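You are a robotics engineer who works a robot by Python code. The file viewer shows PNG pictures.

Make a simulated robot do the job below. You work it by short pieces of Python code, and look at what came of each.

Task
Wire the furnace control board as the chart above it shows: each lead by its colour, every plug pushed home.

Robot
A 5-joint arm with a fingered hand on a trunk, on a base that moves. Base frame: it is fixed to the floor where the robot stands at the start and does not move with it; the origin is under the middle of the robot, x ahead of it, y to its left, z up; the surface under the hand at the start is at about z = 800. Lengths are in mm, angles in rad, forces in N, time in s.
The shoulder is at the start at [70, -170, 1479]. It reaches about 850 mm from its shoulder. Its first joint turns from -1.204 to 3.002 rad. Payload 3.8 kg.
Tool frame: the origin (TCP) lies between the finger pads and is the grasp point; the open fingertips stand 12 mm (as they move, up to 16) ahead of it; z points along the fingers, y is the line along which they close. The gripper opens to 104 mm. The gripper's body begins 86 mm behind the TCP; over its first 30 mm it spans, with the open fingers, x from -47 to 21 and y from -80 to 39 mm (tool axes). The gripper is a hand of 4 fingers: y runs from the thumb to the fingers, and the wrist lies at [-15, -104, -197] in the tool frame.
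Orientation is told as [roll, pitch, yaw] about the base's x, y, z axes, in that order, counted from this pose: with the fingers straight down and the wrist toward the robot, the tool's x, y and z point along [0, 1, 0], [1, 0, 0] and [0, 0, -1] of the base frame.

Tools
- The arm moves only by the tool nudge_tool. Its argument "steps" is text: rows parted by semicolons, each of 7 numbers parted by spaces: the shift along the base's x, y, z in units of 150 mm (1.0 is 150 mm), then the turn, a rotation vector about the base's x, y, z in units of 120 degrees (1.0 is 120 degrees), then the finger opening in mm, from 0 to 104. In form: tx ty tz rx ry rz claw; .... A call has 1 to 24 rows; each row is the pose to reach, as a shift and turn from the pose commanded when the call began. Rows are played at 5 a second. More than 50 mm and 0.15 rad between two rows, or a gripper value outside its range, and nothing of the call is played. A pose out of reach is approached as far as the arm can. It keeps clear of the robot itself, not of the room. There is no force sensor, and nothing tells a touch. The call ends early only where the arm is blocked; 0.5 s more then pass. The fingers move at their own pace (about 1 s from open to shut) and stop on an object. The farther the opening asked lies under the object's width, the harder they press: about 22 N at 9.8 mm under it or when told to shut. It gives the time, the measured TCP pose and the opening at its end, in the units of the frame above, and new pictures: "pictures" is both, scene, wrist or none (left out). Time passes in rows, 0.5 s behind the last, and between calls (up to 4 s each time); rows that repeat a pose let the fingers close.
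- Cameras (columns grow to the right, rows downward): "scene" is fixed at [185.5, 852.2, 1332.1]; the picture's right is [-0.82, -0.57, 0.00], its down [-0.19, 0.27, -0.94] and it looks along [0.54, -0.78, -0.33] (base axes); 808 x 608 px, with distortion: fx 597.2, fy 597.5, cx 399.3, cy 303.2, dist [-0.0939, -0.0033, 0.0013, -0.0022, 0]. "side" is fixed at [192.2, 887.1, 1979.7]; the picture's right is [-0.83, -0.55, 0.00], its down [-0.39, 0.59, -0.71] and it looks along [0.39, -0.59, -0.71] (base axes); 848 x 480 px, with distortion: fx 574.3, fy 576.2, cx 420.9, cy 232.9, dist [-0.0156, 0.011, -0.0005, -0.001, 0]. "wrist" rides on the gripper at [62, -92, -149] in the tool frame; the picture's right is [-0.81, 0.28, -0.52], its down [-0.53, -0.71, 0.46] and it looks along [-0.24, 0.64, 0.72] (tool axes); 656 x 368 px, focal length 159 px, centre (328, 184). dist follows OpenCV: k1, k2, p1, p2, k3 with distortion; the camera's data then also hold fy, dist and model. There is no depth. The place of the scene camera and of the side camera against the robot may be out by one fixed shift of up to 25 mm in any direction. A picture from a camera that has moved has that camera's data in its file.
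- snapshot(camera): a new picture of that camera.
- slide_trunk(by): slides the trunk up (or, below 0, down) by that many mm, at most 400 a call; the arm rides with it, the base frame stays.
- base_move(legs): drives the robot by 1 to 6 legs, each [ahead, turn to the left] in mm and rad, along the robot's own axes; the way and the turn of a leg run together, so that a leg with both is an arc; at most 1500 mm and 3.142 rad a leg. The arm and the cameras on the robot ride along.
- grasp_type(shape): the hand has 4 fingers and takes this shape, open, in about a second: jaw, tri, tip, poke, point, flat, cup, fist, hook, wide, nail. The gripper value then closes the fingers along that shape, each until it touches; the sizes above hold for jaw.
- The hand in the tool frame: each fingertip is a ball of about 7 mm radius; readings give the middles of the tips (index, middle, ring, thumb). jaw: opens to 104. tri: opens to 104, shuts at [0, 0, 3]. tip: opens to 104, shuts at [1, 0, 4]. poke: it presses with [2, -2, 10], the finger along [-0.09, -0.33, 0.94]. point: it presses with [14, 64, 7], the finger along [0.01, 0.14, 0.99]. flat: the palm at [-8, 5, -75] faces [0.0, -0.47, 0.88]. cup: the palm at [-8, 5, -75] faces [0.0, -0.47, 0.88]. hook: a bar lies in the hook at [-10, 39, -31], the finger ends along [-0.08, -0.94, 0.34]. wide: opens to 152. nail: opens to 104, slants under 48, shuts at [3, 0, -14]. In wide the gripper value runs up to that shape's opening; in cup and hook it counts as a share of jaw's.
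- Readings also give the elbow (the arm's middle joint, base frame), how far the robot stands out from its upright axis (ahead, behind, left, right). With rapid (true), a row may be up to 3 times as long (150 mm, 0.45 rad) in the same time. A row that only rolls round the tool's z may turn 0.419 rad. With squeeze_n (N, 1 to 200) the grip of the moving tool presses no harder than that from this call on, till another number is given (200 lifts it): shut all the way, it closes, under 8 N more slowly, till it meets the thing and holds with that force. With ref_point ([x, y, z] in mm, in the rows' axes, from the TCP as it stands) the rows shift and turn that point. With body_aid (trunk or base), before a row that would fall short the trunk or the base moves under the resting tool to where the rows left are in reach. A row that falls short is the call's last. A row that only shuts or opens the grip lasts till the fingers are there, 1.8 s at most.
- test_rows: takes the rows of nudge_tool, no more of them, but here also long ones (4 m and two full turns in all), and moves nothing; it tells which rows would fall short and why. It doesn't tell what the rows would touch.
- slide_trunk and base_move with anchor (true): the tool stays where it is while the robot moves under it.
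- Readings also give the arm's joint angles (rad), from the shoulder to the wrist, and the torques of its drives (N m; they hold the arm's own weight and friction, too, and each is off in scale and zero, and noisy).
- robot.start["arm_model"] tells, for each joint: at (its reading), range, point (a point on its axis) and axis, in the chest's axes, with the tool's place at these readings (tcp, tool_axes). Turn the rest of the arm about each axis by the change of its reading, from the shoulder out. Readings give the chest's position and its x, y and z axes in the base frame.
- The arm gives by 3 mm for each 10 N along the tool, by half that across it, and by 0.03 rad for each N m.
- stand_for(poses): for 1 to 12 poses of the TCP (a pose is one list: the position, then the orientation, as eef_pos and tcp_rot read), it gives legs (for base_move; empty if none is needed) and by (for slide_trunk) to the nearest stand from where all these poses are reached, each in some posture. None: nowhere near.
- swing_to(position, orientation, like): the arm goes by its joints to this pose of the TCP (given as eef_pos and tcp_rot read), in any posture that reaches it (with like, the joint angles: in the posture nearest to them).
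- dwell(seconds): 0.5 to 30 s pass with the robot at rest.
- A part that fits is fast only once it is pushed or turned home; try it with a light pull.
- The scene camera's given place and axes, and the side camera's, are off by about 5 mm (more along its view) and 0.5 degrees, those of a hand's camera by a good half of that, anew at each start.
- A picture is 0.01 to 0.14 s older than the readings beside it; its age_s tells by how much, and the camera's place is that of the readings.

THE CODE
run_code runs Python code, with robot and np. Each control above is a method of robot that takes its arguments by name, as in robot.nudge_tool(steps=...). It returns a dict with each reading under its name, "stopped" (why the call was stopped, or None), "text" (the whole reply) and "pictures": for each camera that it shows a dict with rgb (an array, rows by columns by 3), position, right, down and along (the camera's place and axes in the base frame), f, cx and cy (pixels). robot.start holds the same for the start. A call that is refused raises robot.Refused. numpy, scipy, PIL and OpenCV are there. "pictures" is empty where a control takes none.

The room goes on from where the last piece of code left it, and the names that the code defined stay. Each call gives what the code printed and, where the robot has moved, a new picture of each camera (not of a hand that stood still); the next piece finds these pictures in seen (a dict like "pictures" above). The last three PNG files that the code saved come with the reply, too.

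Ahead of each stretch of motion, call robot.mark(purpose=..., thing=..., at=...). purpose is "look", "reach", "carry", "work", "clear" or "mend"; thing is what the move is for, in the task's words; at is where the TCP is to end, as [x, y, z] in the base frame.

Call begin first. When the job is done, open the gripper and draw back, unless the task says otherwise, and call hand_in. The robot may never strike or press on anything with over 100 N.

Request:
begin()

```text
The code runs in /workdir/runs/start0.
clock: 0.0
eef_pos: [501.9, -320.1, 1152.2]
tcp_rot: [0.0, 0.002, -0.001]
opening: 103.3
shape: jaw
fingertips: [[6.5, 58.5, 2.1], [-11.1, 58.9, 4.0], [-28.0, 59.0, 0.0], [0.2, -58.9, 2.2]]
joint angles: [-0.925, 2.407, 0.0, 2.004, 0.0, -0.433, 2.407]
joint torques: [10.11, 6.62, -0.33, -1.38, -0.02, -0.47, 0.04]
elbow: [289.3, -396.3, 1607.6]
trunk travel left (down, up): [-931.0, 9.0]
robot x, y, heading: [-1.7, -2.4, -0.003]
stands out: [577.0, 272.0, 309.0, 473.0]
chest position: [0.5, -0.7, 1480.0]
chest axes: [[1.0, 0.0, -0.0001], [0.0, 1.0, 0.0002], [0.0001, -0.0002, 1.0]]
at 0 s; pictures: scene, wrist, side
```

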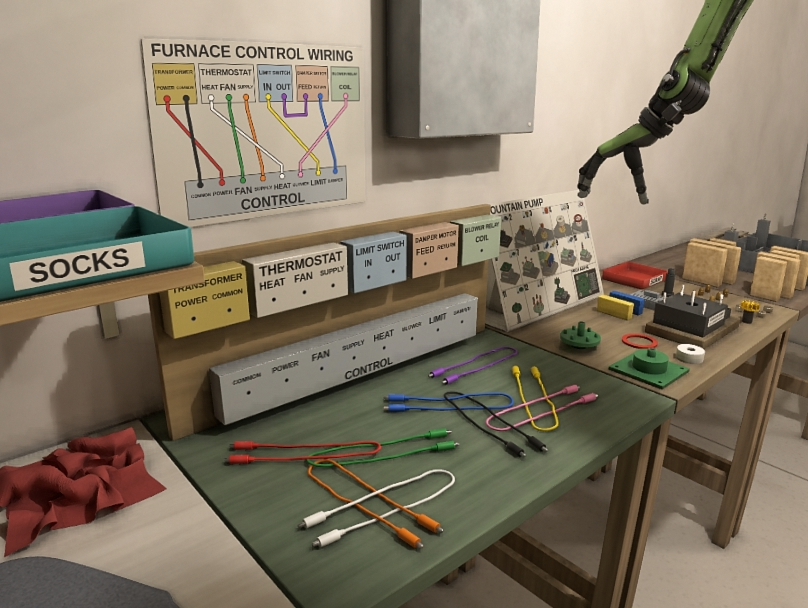

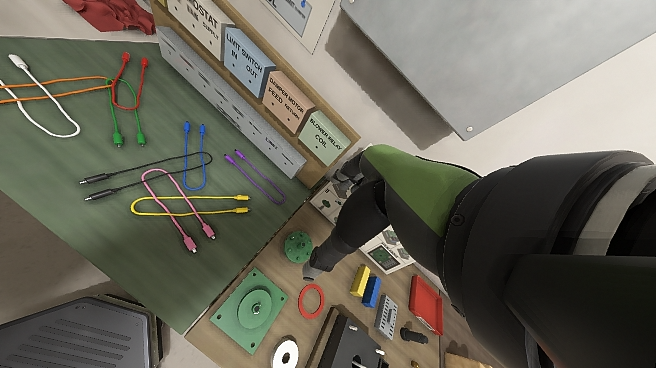

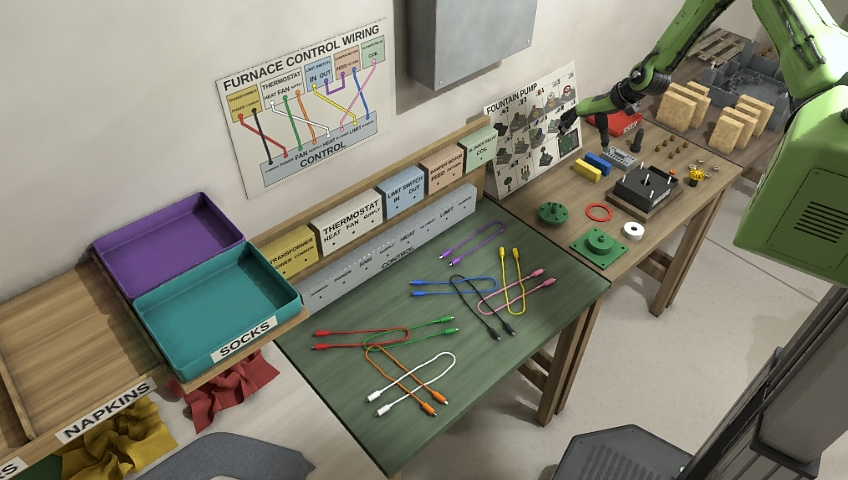

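```python
import os, json, cv2
from PIL import Image
print(os.getcwd(), os.listdir('.'))
s=robot.start
for k,v in s.items():
    if k!='pictures': print(k, v)
for c,p in s['pictures'].items():
    print(c,{k:(v if k!='rgb' else v.shape) for k,v in p.items()})
def crop(rgb,x0,y0,x1,y1,sc,name):
    im=Image.fromarray(rgb).crop((x0,y0,x1,y1)).resize((int((x1-x0)*sc),int((y1-y0)*sc)),Image.LANCZOS); im.save(name)
P=s['pictures']
crop(P['scene']['rgb'],130,25,380,235,5,'a.png')
crop(P['scene']['rgb'],150,195,520,440,4,'b.png')
crop(P['scene']['rgb'],210,330,620,570,3.5,'c.png')
```

```text
/workdir/runs/start0 ['now.json', '.link', '.new', '.mark', '.shown', 'printed.txt', 'pics']
stopped None
text clock: 0.0
eef_pos: [501.9, -320.1, 1152.2]
tcp_rot: [0.0, 0.002, -0.001]
opening: 103.3
shape: jaw
fingertips: [[6.5, 58.5, 2.1], [-11.1, 58.9, 4.0], [-28.0, 59.0, 0.0], [0.2, -58.9, 2.2]]
joint angles: [-0.925, 2.407, 0.0, 2.004, 0.0, -0.433, 2.407]
joint torques: [10.11, 6.62, -0.33, -1.38, -0.02, -0.47, 0.04]
elbow: [289.3, -396.3, 1607.6]
trunk travel left (down, up): [-931.0, 9.0]
robot x, y, heading: [-1.7, -2.4, -0.003]
stands out: [577.0, 272.0, 309.0, 473.0]
chest position: [0.5, -0.7, 1480.0]
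chest axes: [[1.0, 0.0, -0.0001], [0.0, 1.0, 0.0002], [0.0001, -0.0002, 1.0]]
clock 0.0
eef_pos [501.9, -320.1, 1152.2]
tcp_rot [0.0, 0.002, -0.001]
opening 103.3
shape jaw
fingertips [[6.5, 58.5, 2.1], [-11.1, 58.9, 4.0], [-28.0, 59.0, 0.0], [0.2, -58.9, 2.2]]
joint angles [-0.925, 2.407, 0.0, 2.004, 0.0, -0.433, 2.407]
joint torques [10.11, 6.62, -0.33, -1.38, -0.02, -0.47, 0.04]
elbow [289.3, -396.3, 1607.6]
trunk travel left (down, up) [-931.0, 9.0]
robot x, y, heading [-1.7, -2.4, -0.003]
stands out [577.0, 272.0, 309.0, 473.0]
chest position [0.5, -0.7, 1480.0]
chest axes [[1.0, 0.0, -0.0001], [0.0, 1.0, 0.0002], [0.0001, -0.0002, 1.0]]
arm_model {'at': [-0.9252, 2.40698, 0.0, 2.00399, 0.0, -0.43319, 2.40698], 'range': [[-1.15192, 2.96706], [-0.40143, 2.56563], [0.0, 0.0], [0.03491, 2.51327], [0.0, 0.0], [-2.00713, 2.00713], [-3.00197, 3.00197]], 'point': [[69.9, -100.1, 0.1], [69.9, -169.2, 0.1], [130.3, -237.5, 45.6], [289.0, -396.8, 128.1], [339.4, -389.3, 47.4], [396.7, -335.1, -128.5], [429.8, -335.1, -172.4]], 'axis': [[0.0, -1.0, 0.0002], [-0.6018, 0.0002, 0.7987], [0.0, 0.0, 0.0], [0.5353, 0.7422, 0.4032], [0.0, 0.0, 0.0], [0.5353, 0.7422, 0.4032], [0.6018, -0.0002, -0.7987]], 'slides': [False, False, False, False, False, False, False], 'tcp': [501.2, -320.2, -325.7], 'tool_axes': [[-0.0001, 1.0, -0.0003], [1.0, 0.0001, -0.0001], [-0.0001, -0.0003, -1.0]]}
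scene {'position': array([ 185.5,  852.2, 1332.1]), 'right': array([-0.8225, -0.5687,  0.    ]), 'down': array([-0.1881,  0.272 , -0.9437]), 'along': array([ 0.5367, -0.7762, -0.3308]), 'f': 597.2, 'cx': 399.3, 'cy': 303.2, 'fy': 597.5, 'dist': array([-0.0939, -0.0033,  0.0013, -0.0022,  0.    ]), 'model': 'radial', 'age_s': 0.019, 'rgb': (608, 808, 3)}
wrist {'position': array([ 408.4, -258.2, 1301. ]), 'right': array([ 0.2759, -0.8101,  0.5174]), 'down': array([-0.7138, -0.5331, -0.454 ]), 'along': array([ 0.6436, -0.2441, -0.7253]), 'f': 158.6, 'cx': 328.0, 'cy': 184.0, 'age_s': 0.047, 'rgb': (368, 656, 3)}
side {'position': array([ 192.2,  887.1, 1979.7]), 'right': array([-0.8336, -0.5524,  0.    ]), 'down': array([-0.3897,  0.5881, -0.7087]), 'along': array([ 0.3915, -0.5908, -0.7055]), 'f': 574.3, 'cx': 420.9, 'cy': 232.9, 'fy': 576.2, 'dist': array([-0.0156,  0.011 , -0.0005, -0.001 ,  0.    ]), 'model': 'radial', 'age_s': 0.019, 'rgb': (480, 848, 3)}
at 0 s; pictures: a.png, b.png, c.png
```

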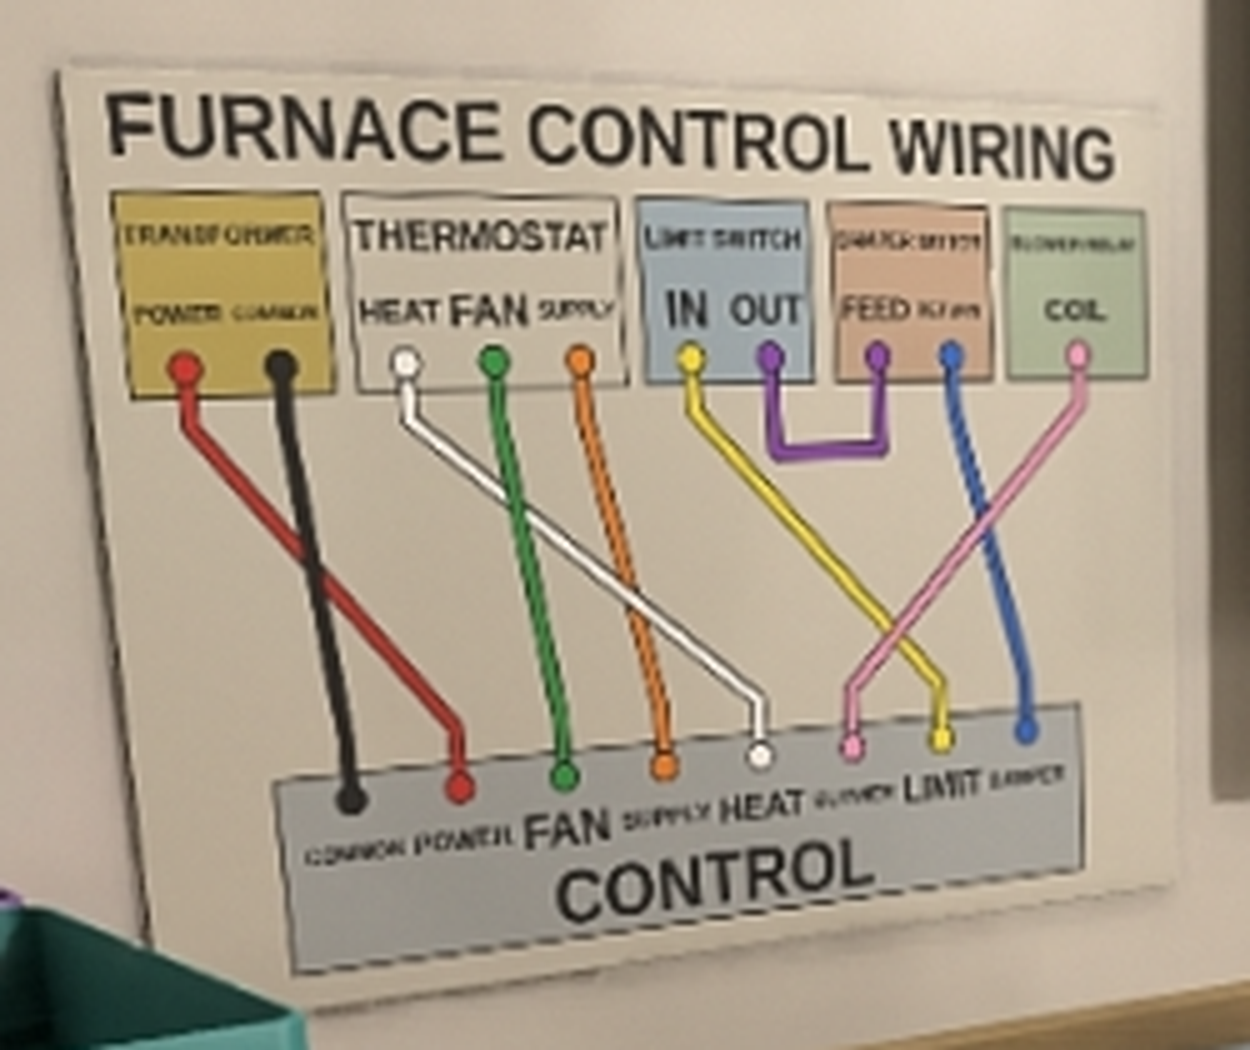

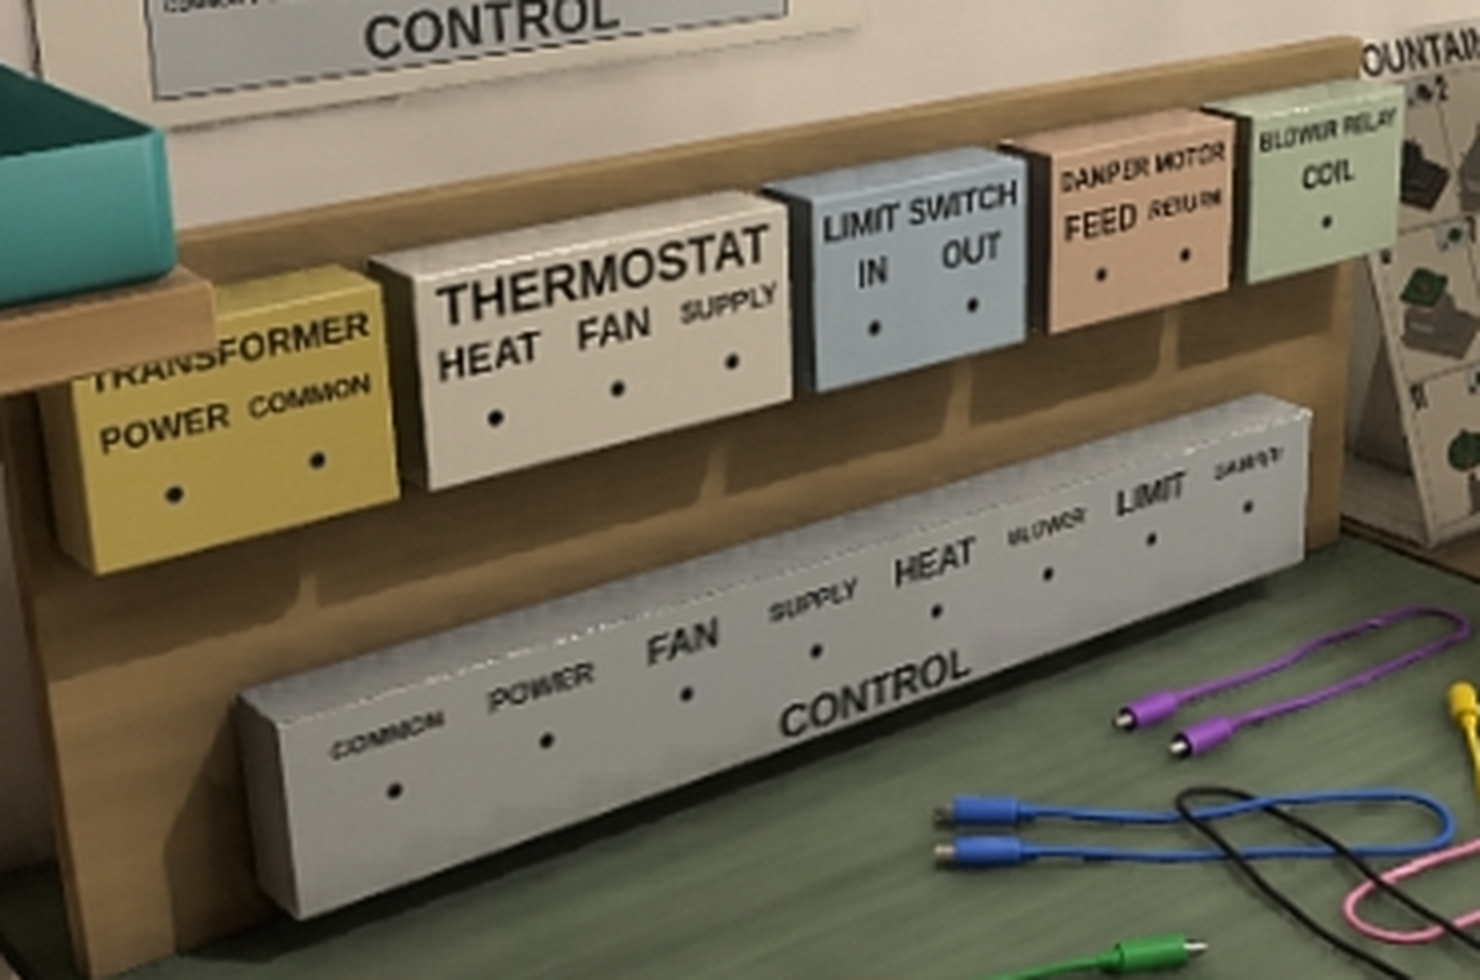

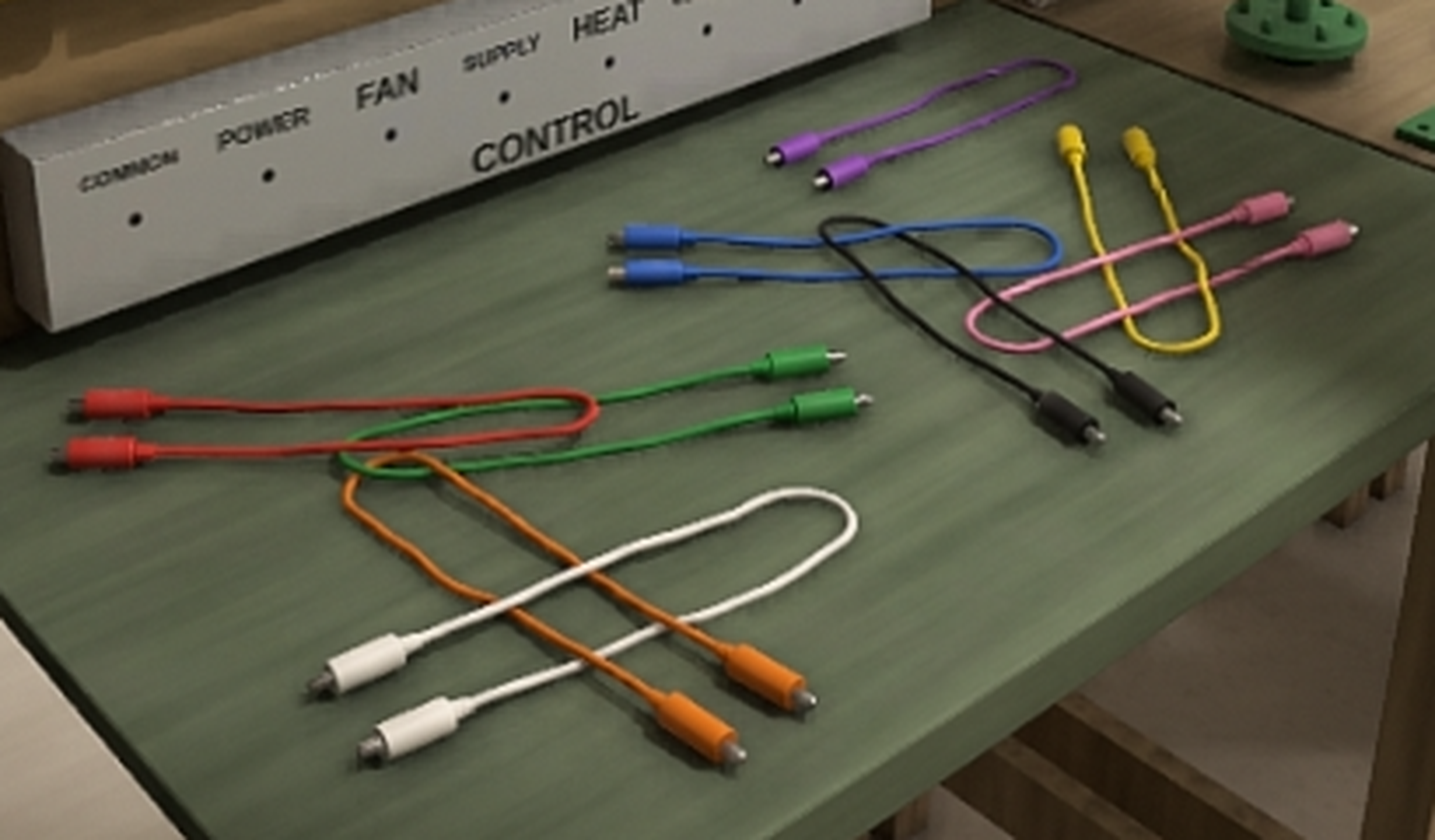

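```python
from scipy.spatial.transform import Rotation as Rot
from scipy.optimize import least_squares
import copy
np.set_printoptions(precision=3,suppress=True,linewidth=160)
def camR(p): return np.array([p['right'],p['down'],p['along']],float)
def K(p): return np.array([[p['f'],0,p['cx']],[0,p.get('fy',p['f']),p['cy']],[0,0,1.]])
def proj(p,X):
    X=np.atleast_2d(np.array(X,float)); c=(X-p['position'])@camR(p).T
    x=c[:,0]/c[:,2]; y=c[:,1]/c[:,2]
    if 'dist' in p:
        k1,k2,p1,p2,k3=p['dist']; r2=x*x+y*y; r=1+k1*r2+k2*r2**2+k3*r2**3
        x,y=x*r+2*p1*x*y+p2*(r2+2*x*x), y*r+p1*(r2+2*y*y)+2*p2*x*y
    return np.c_[p['f']*x+p['cx'],p.get('fy',p['f'])*y+p['cy']]
def ray(p,uv):
    uv=np.array(uv,float).reshape(-1,1,2)
    n=cv2.undistortPoints(uv,K(p),np.array(p.get('dist',np.zeros(5)),float)).reshape(-1,2)
    d=np.c_[n,np.ones(len(n))]@camR(p); return d/np.linalg.norm(d,axis=1,keepdims=True)
def onz(p,uv,z):
    d=ray(p,uv); t=(z-p['position'][2])/d[:,2]; return p['position']+d*t[:,None]
def tri(obs):
    A=np.zeros((3,3));b=np.zeros(3)
    for p,uv in obs:
        d=ray(p,uv)[0]; M=np.eye(3)-np.outer(d,d); A+=M;b+=M@p['position']
    X=np.linalg.solve(A,b); return X,[ (proj(p,X)[0]-uv) for p,uv in obs]
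S0=copy.deepcopy(P)
a=robot.snapshot(camera='scene'); print(a.keys())
b=a['pictures']['scene']['rgb']; print(np.abs(b.astype(float)-P['scene']['rgb']).mean())
crop(P['side']['rgb'],240,110,520,330,5,'a.png')
crop(P['side']['rgb'],295,205,575,430,5,'b.png')
crop(P['wrist']['rgb'],0,0,380,280,4,'c.png')
print(os.listdir('pics'))
```

```text
dict_keys(['stopped', 'text', 'taken', 'pictures'])
0.7991948660326559
['001_scene.png', '000_scene.png', '002_scene.png', '000_wrist.json', '000_scene.json', '001_wrist.json', '001_side.png', '001_side.json', '001_wrist.png', '000_wrist.png', '002_scene.json', '000_side.json', '001_scene.json', '000_side.png']
at 0 s; pictures: a.png, b.png, c.png
```

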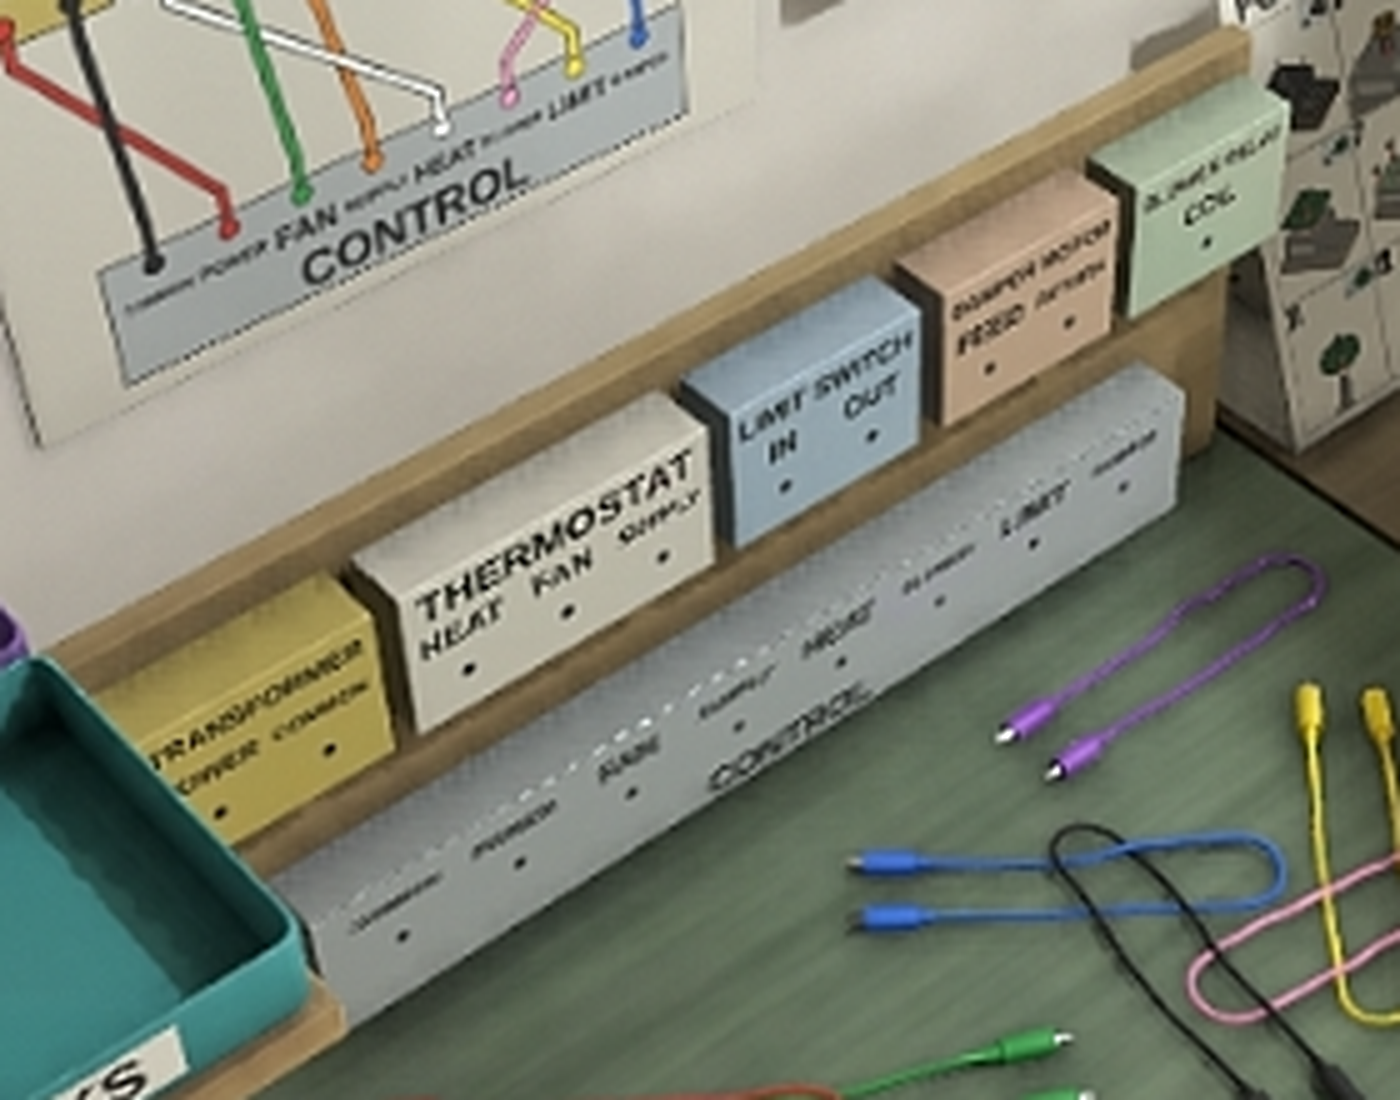

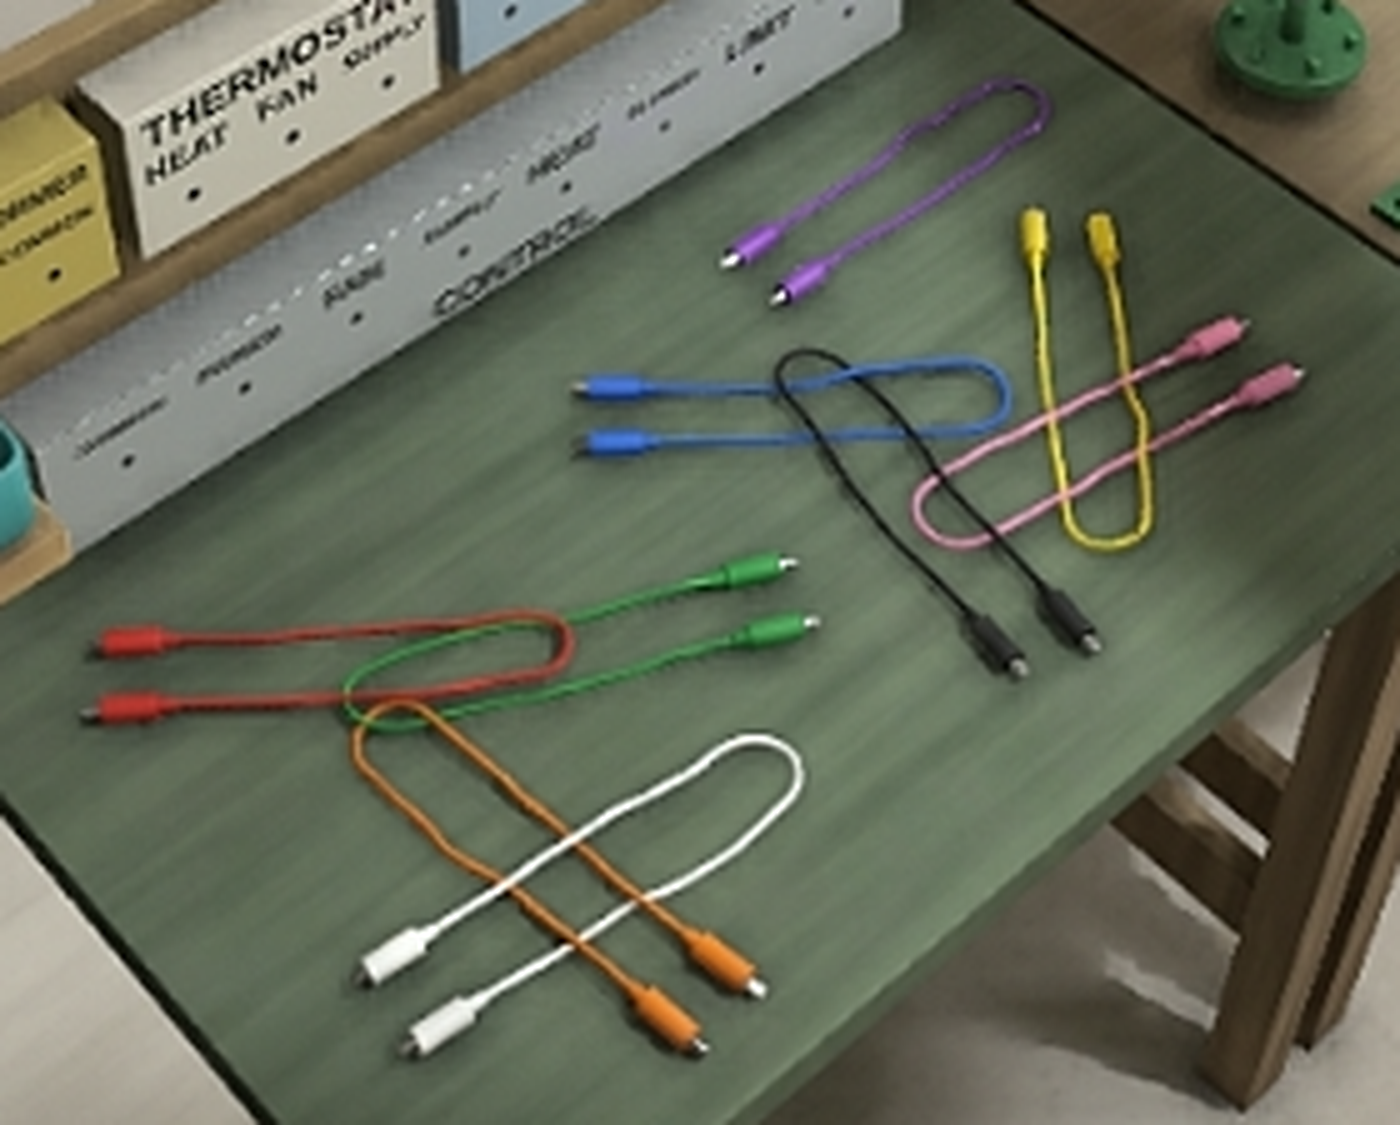

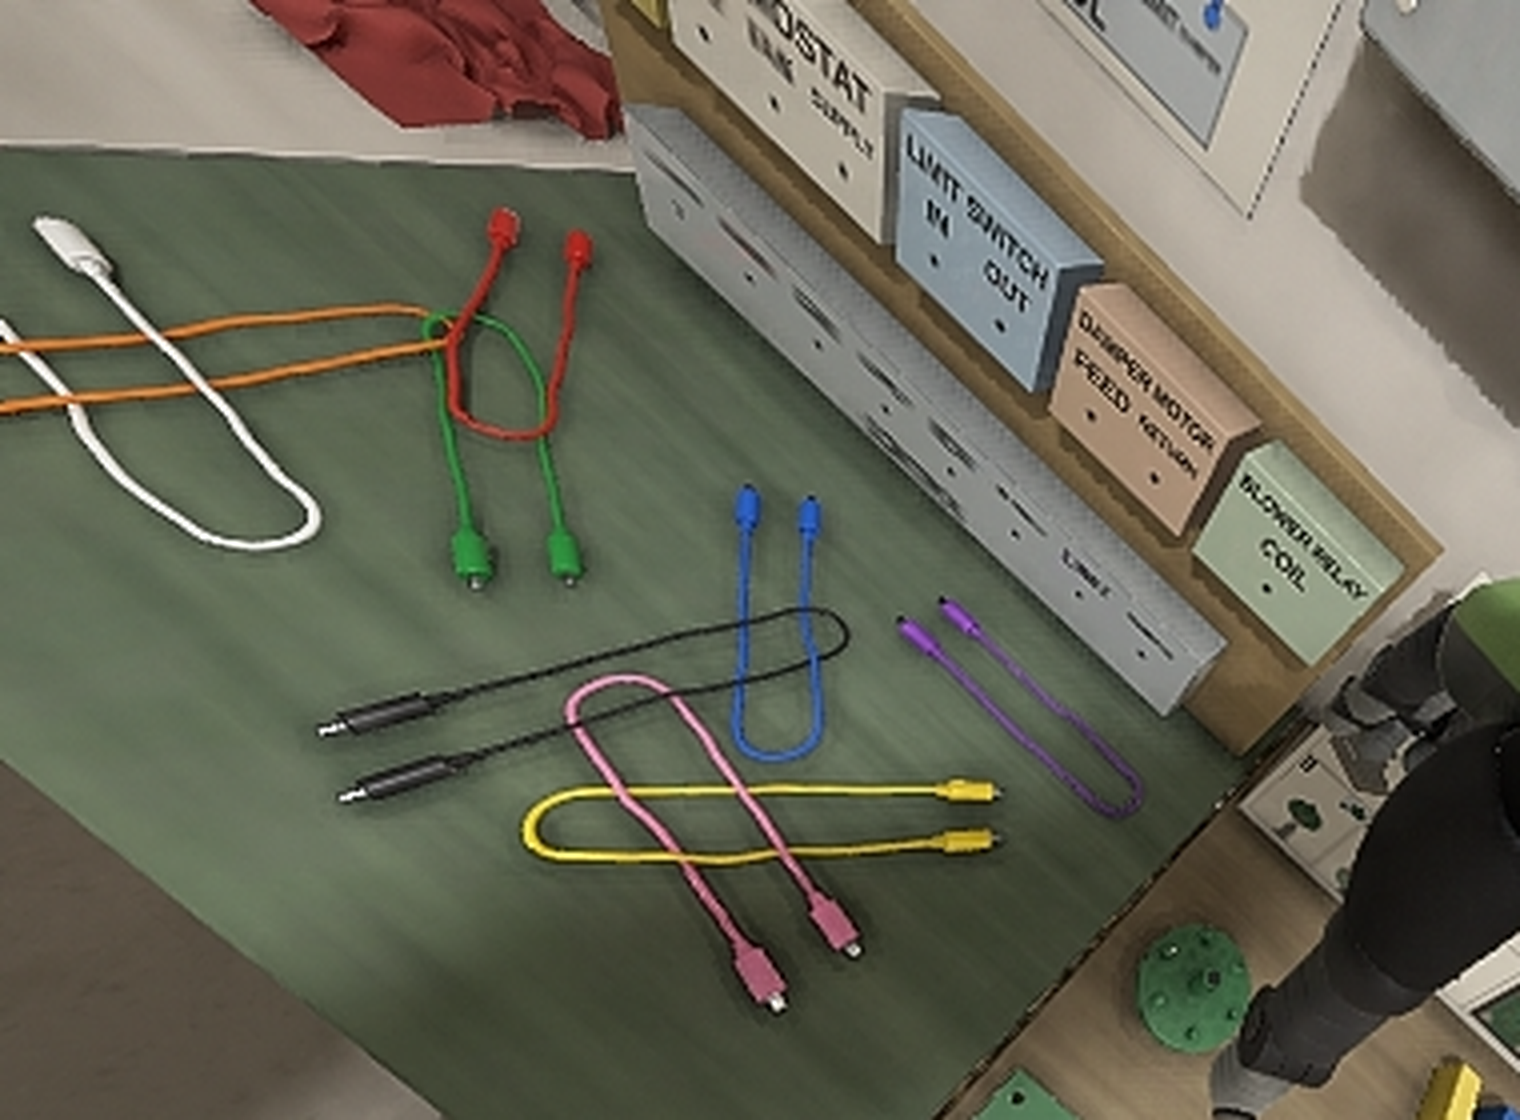

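```python
from scipy import ndimage as ndi
def avgsnap(cam,n=6):
    ps=[robot.snapshot(camera=cam)['pictures'][cam] for _ in range(n)]
    p=copy.deepcopy(ps[-1]); p['rgb']=np.round(np.mean([q['rgb'].astype(float) for q in ps],0)).astype(np.uint8); return p
A0={c:avgsnap(c) for c in ['scene','side','wrist']}
def dark(rgb,uv,r=3):
    g=rgb.astype(float).mean(2)
    u,v=int(round(uv[0])),int(round(uv[1]))
    w=ndi.gaussian_filter(g,0.6)[v-2:v+3,u-2:u+3]; j,i=np.unravel_index(w.argmin(),w.shape); u+=i-2; v+=j-2
    w=g[v-r:v+r+1,u-r:u+r+1]; bg=np.median(np.r_[w[0],w[-1],w[:,0],w[:,-1]])
    m=np.clip(bg-w-0.15*(bg-w.min()),0,None); yy,xx=np.mgrid[-r:r+1,-r:r+1]
    return np.array([u+(m*xx).sum()/m.sum(),v+(m*yy).sum()/m.sum()])
names=['T_POWER','T_COMMON','TH_HEAT','TH_FAN','TH_SUPPLY','L_IN','L_OUT','D_FEED','D_RETURN','B_COIL','C_COMMON','C_POWER','C_FAN','C_SUPPLY','C_HEAT','C_BLOWER','C_LIMIT','C_DAMPER']
sc=[(175,494),(318,460),(495,418),(618,388),(732,361),(874,328),(972,304),(1101,274),(1185,255),(1327,221),(394,790),(546,740),(686,694),(816,651),(937,611),(1048,574),(1151,539),(1248,507)]
sd=[(220,812),(329,749),(468,668),(568,611),(662,556),(785,486),(872,436),(990,368),(1069,322),(1207,241),(403,936),(519,862),(631,793),(739,726),(840,662),(939,602),(1033,544),(1123,487)]
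wr=[None,None,(704,34),(774,103),(843,170),(935,261),(1000,325),(1091,415),(1154,478),(1267,588),(679,211),(750,278),(818,344),(885,408),(950,471),(1015,533),(1079,594),(1142,654)]
obs0={}
for n,a,b,c in zip(names,sc,sd,wr):
    o={'scene':dark(A0['scene']['rgb'],(150+a[0]/4-.5,195+a[1]/4-.5)),'side':dark(A0['side']['rgb'],(240+b[0]/5-.5,110+b[1]/5-.5),2)}
    if c: o['wrist']=dark(A0['wrist']['rgb'],(c[0]/4-.5,c[1]/4-.5),2)
    obs0[n]=o
    X,res=tri([(A0[k],o[k]) for k in ['scene','side']])
    print(n,X,np.ravel(res), (proj(A0['wrist'],X)[0]-o['wrist']) if c else None)
```

```text
T_POWER [ 909.623  350.747 1019.076] [-2.223  0.411  1.433 -0.475] None
T_COMMON [ 894.035  295.705 1019.497] [-2.236  0.361  1.479 -0.414] None
TH_HEAT [ 873.191  221.76  1019.941] [-2.331  0.305  1.59  -0.343] [-14.347 -12.998]
TH_FAN [ 857.711  166.919 1020.466] [-2.384  0.263  1.66  -0.286] [-14.226 -12.644]
TH_SUPPLY [ 842.16   112.217 1020.898] [-2.388  0.219  1.693 -0.225] [-13.983 -12.063]
L_IN [ 821.172   39.021 1021.524] [-2.401  0.166  1.739 -0.148] [-13.892 -11.516]
L_OUT [ 806.032  -15.717 1021.822] [-2.466  0.132  1.812 -0.096] [-13.399 -10.775]
D_FEED [ 783.882  -92.057 1022.619] [-2.451  0.086  1.833 -0.024] [-13.218 -10.07 ]
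D_RETURN [ 768.864 -146.606 1022.879] [-2.39   0.059  1.808  0.02 ] [-12.801  -9.474]
B_COIL [ 741.133 -245.581 1023.523] [-2.485  0.012  1.916  0.098] [-12.056  -8.118]
C_COMMON [889.99  277.329 869.92 ] [-2.301  0.424  1.5   -0.426] [-10.46   -8.312]
C_POWER [870.589 209.245 870.777] [-2.431  0.359  1.627 -0.359] [-10.497  -7.923]
C_FAN [851.313 141.344 871.606] [-2.45   0.284  1.679 -0.277] [-10.706  -7.932]
C_SUPPLY [831.811  73.691 872.568] [-2.412  0.213  1.687 -0.195] [-10.943  -7.753]
C_HEAT [813.143   5.554 872.904] [-2.514  0.155  1.791 -0.126] [-10.486  -7.075]
C_BLOWER [793.568 -61.754 873.894] [-2.406  0.099  1.741 -0.056] [-10.561  -6.839]
C_LIMIT [ 773.698 -127.777  875.375] [-2.403  0.053  1.763  0.005] [-10.951  -6.647]
C_DAMPER [ 755.03  -195.667  875.811] [-2.406  0.013  1.789  0.061] [-10.645  -6.109]
at 0 s; pictures: none, as the robot has not moved
```

```python
def adj(p,x):
    q=dict(p); R=Rot.from_rotvec(x[3:6]).as_matrix()
    q['position']=np.array(p['position'],float)+x[:3]
    M=camR(p); U,_,Vt=np.linalg.svd(M); M=U@Vt
    q['right'],q['down'],q['along']=(R@M.T).T
    return q
def tp(x0,y0,s,uv): return np.array([x0+uv[0]/s-.5,y0+uv[1]/s-.5])
# plug body centres by hand (scene crop c, side crop b, wrist crop)
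pl={'red1':((116,403),(132,640),(578,250)),'red2':((101,453),(130,708),(503,228)),
'blue1':((651,237),(614,387),(810,516)),'blue2':((654,272),(615,442),(747,508)),
'green1':((801,362),(753,571),(565,553)),'green2':((825,405),(777,629),(471,553)),
'purple1':((797,149),(755,243),(959,615)),'purple2':((844,171),(803,281),(917,638)),
'yellow1':((1070,143),(1035,232),(971,791)),'yellow2':((1139,146),(1102,237),(969,841)),
'pink1':((1264,207),(1217,336),(832,923)),'pink2':((1326,238),(1272,385),(761,976)),
'black1':((1066,417),(994,643),(386,711)),'black2':((1140,396),(1068,617),(405,777)),
'white1':((366,664),(395,955),(68,245)),'white2':((416,726),(444,1023),None),
'orange1':((696,725),(666,1017),None),'orange2':((764,676),(723,962),None)}
obsP={}
for n,(a,b,c) in pl.items():
    o={'scene':tp(210,330,3.5,a),'side':tp(295,205,5,b)}
    if c:o['wrist']=tp(0,0,4,c)
    obsP[n]=o
pn=list(pl)
def unpack(x):
    sh=x[:3]
    cams={'scene':adj(A0['scene'],np.r_[x[3:6]+sh,x[6:9]]),'side':adj(A0['side'],np.r_[x[9:12]+sh,x[12:15]]),'wrist':adj(A0['wrist'],x[15:21])}
    return cams,x[21:21+54].reshape(-1,3),x[75:].reshape(-1,3)
def res(x):
    cams,Xs,Xp=unpack(x); r=[x[:3]/15,x[3:6]/4,x[6:9]/0.007,x[9:12]/4,x[12:15]/0.007,x[15:18]/2,x[18:21]/0.004]
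    for n,X in zip(names,Xs):
        for k,uv in obs0[n].items(): r.append((proj(cams[k],X)[0]-uv)/0.15)
    for n,X in zip(pn,Xp):
        for k,uv in obsP[n].items(): r.append((proj(cams[k],X)[0]-uv)/0.6)
    r.append((Xp[:,2]-Xp[:,2].mean())/0.5); r.append((Xs[:10,2]-Xs[:10,2].mean())/0.2); r.append((Xs[10:,2]-Xs[10:,2].mean())/0.2)
    return np.concatenate(r)
x0=np.r_[np.zeros(21),np.ravel([tri([(A0[k],obs0[n][k]) for k in ['scene','side']])[0] for n in names]),np.ravel([tri([(A0[k],obsP[n][k]) for k in ['scene','side']])[0] for n in pn])]
so=least_squares(res,x0,x_scale='jac'); C0,Xs,Xp=unpack(so.x)
print(so.cost,len(so.fun),so.x[:21])
for n,X in zip(names,Xs):print(n,X)
for n,X in zip(pn,Xp):print(n,X)
def topview(p,z,x0=300,x1=950,y0=-380,y1=480,s=1.6):
    xs=np.arange(x1,x0,-1/s); ys=np.arange(y1,y0,-1/s); YY,XX=np.meshgrid(ys,xs)
    uv=proj(p,np.c_[XX.ravel(),YY.ravel(),np.full(XX.size,z)]).astype(np.float32)
    im=cv2.remap(p['rgb'],uv[:,0].reshape(XX.shape),uv[:,1].reshape(XX.shape),cv2.INTER_CUBIC)
    st=50 if s<3 else 10
    for x in range(int(np.ceil(x0/st))*st,int(x1),st):
        v=int((x1-x)*s); cv2.line(im,(0,v),(12,v),(255,255,0),1); cv2.putText(im,str(x),(14,v+4),0,0.4,(255,255,0),1)
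    for y in range(int(np.ceil(y0/st))*st,int(y1),st):
        u=int((y1-y)*s); cv2.line(im,(u,0),(u,12),(255,255,0),1); cv2.putText(im,str(y),(u-12,24),0,0.4,(255,255,0),1)
    return im
zt=Xp[:,2].mean()
Image.fromarray(topview(C0['scene'],zt)).save('a.png');Image.fromarray(topview(C0['side'],zt)).save('b.png');Image.fromarray(topview(C0['wrist'],zt)).save('c.png')
```

```text
18.57265385227625 263 [  5.021 -20.017  -0.3     3.703  -3.478  -2.349   0.002   0.004   0.004  -3.346   2.055   2.328  -0.004   0.003   0.002  -0.089   0.356   0.005   0.003
  -0.001  -0.002]
T_POWER [ 916.969  328.12  1013.09 ]
T_COMMON [ 902.219  272.271 1013.088]
TH_HEAT [ 882.313  197.108 1013.052]
TH_FAN [ 867.649  141.079 1013.056]
TH_SUPPLY [ 852.768   85.27  1013.099]
L_IN [ 832.931    9.957 1013.036]
L_OUT [ 818.162  -45.895 1013.08 ]
D_FEED [ 797.145 -124.881 1013.091]
D_RETURN [ 782.6   -181.044 1013.031]
B_COIL [ 755.661 -283.105 1013.082]
C_COMMON [897.085 254.101 863.652]
C_POWER [878.614 184.918 863.757]
C_FAN [860.515 115.331 863.629]
C_SUPPLY [842.242  45.749 863.586]
C_HEAT [823.833 -23.344 863.667]
C_BLOWER [805.326 -92.854 863.654]
C_LIMIT [ 786.916 -162.116  863.667]
C_DAMPER [ 768.677 -231.886  863.65 ]
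red1 [857.081 307.93  806.319]
red2 [832.421 338.349 806.25 ]
blue1 [750.813  40.023 806.425]
blue2 [728.289  69.912 806.418]
green1 [624.292  99.749 806.426]
green2 [595.906 124.614 806.528]
purple1 [743.041 -91.25  806.521]
purple2 [705.876 -81.636 806.548]
yellow1 [ 616.84  -186.202  806.532]
yellow2 [ 583.227 -205.77   806.422]
pink1 [ 497.595 -172.429  806.654]
pink2 [ 458.549 -159.755  806.332]
black1 [501.684  70.916 806.252]
black2 [478.902  37.702 806.526]
white1 [645.323 373.543 806.506]
white2 [607.941 387.967 806.438]
orange1 [526.537 329.895 806.433]
orange2 [520.47  293.516 806.424]
at 0 s; pictures: a.png, b.png, c.png
```

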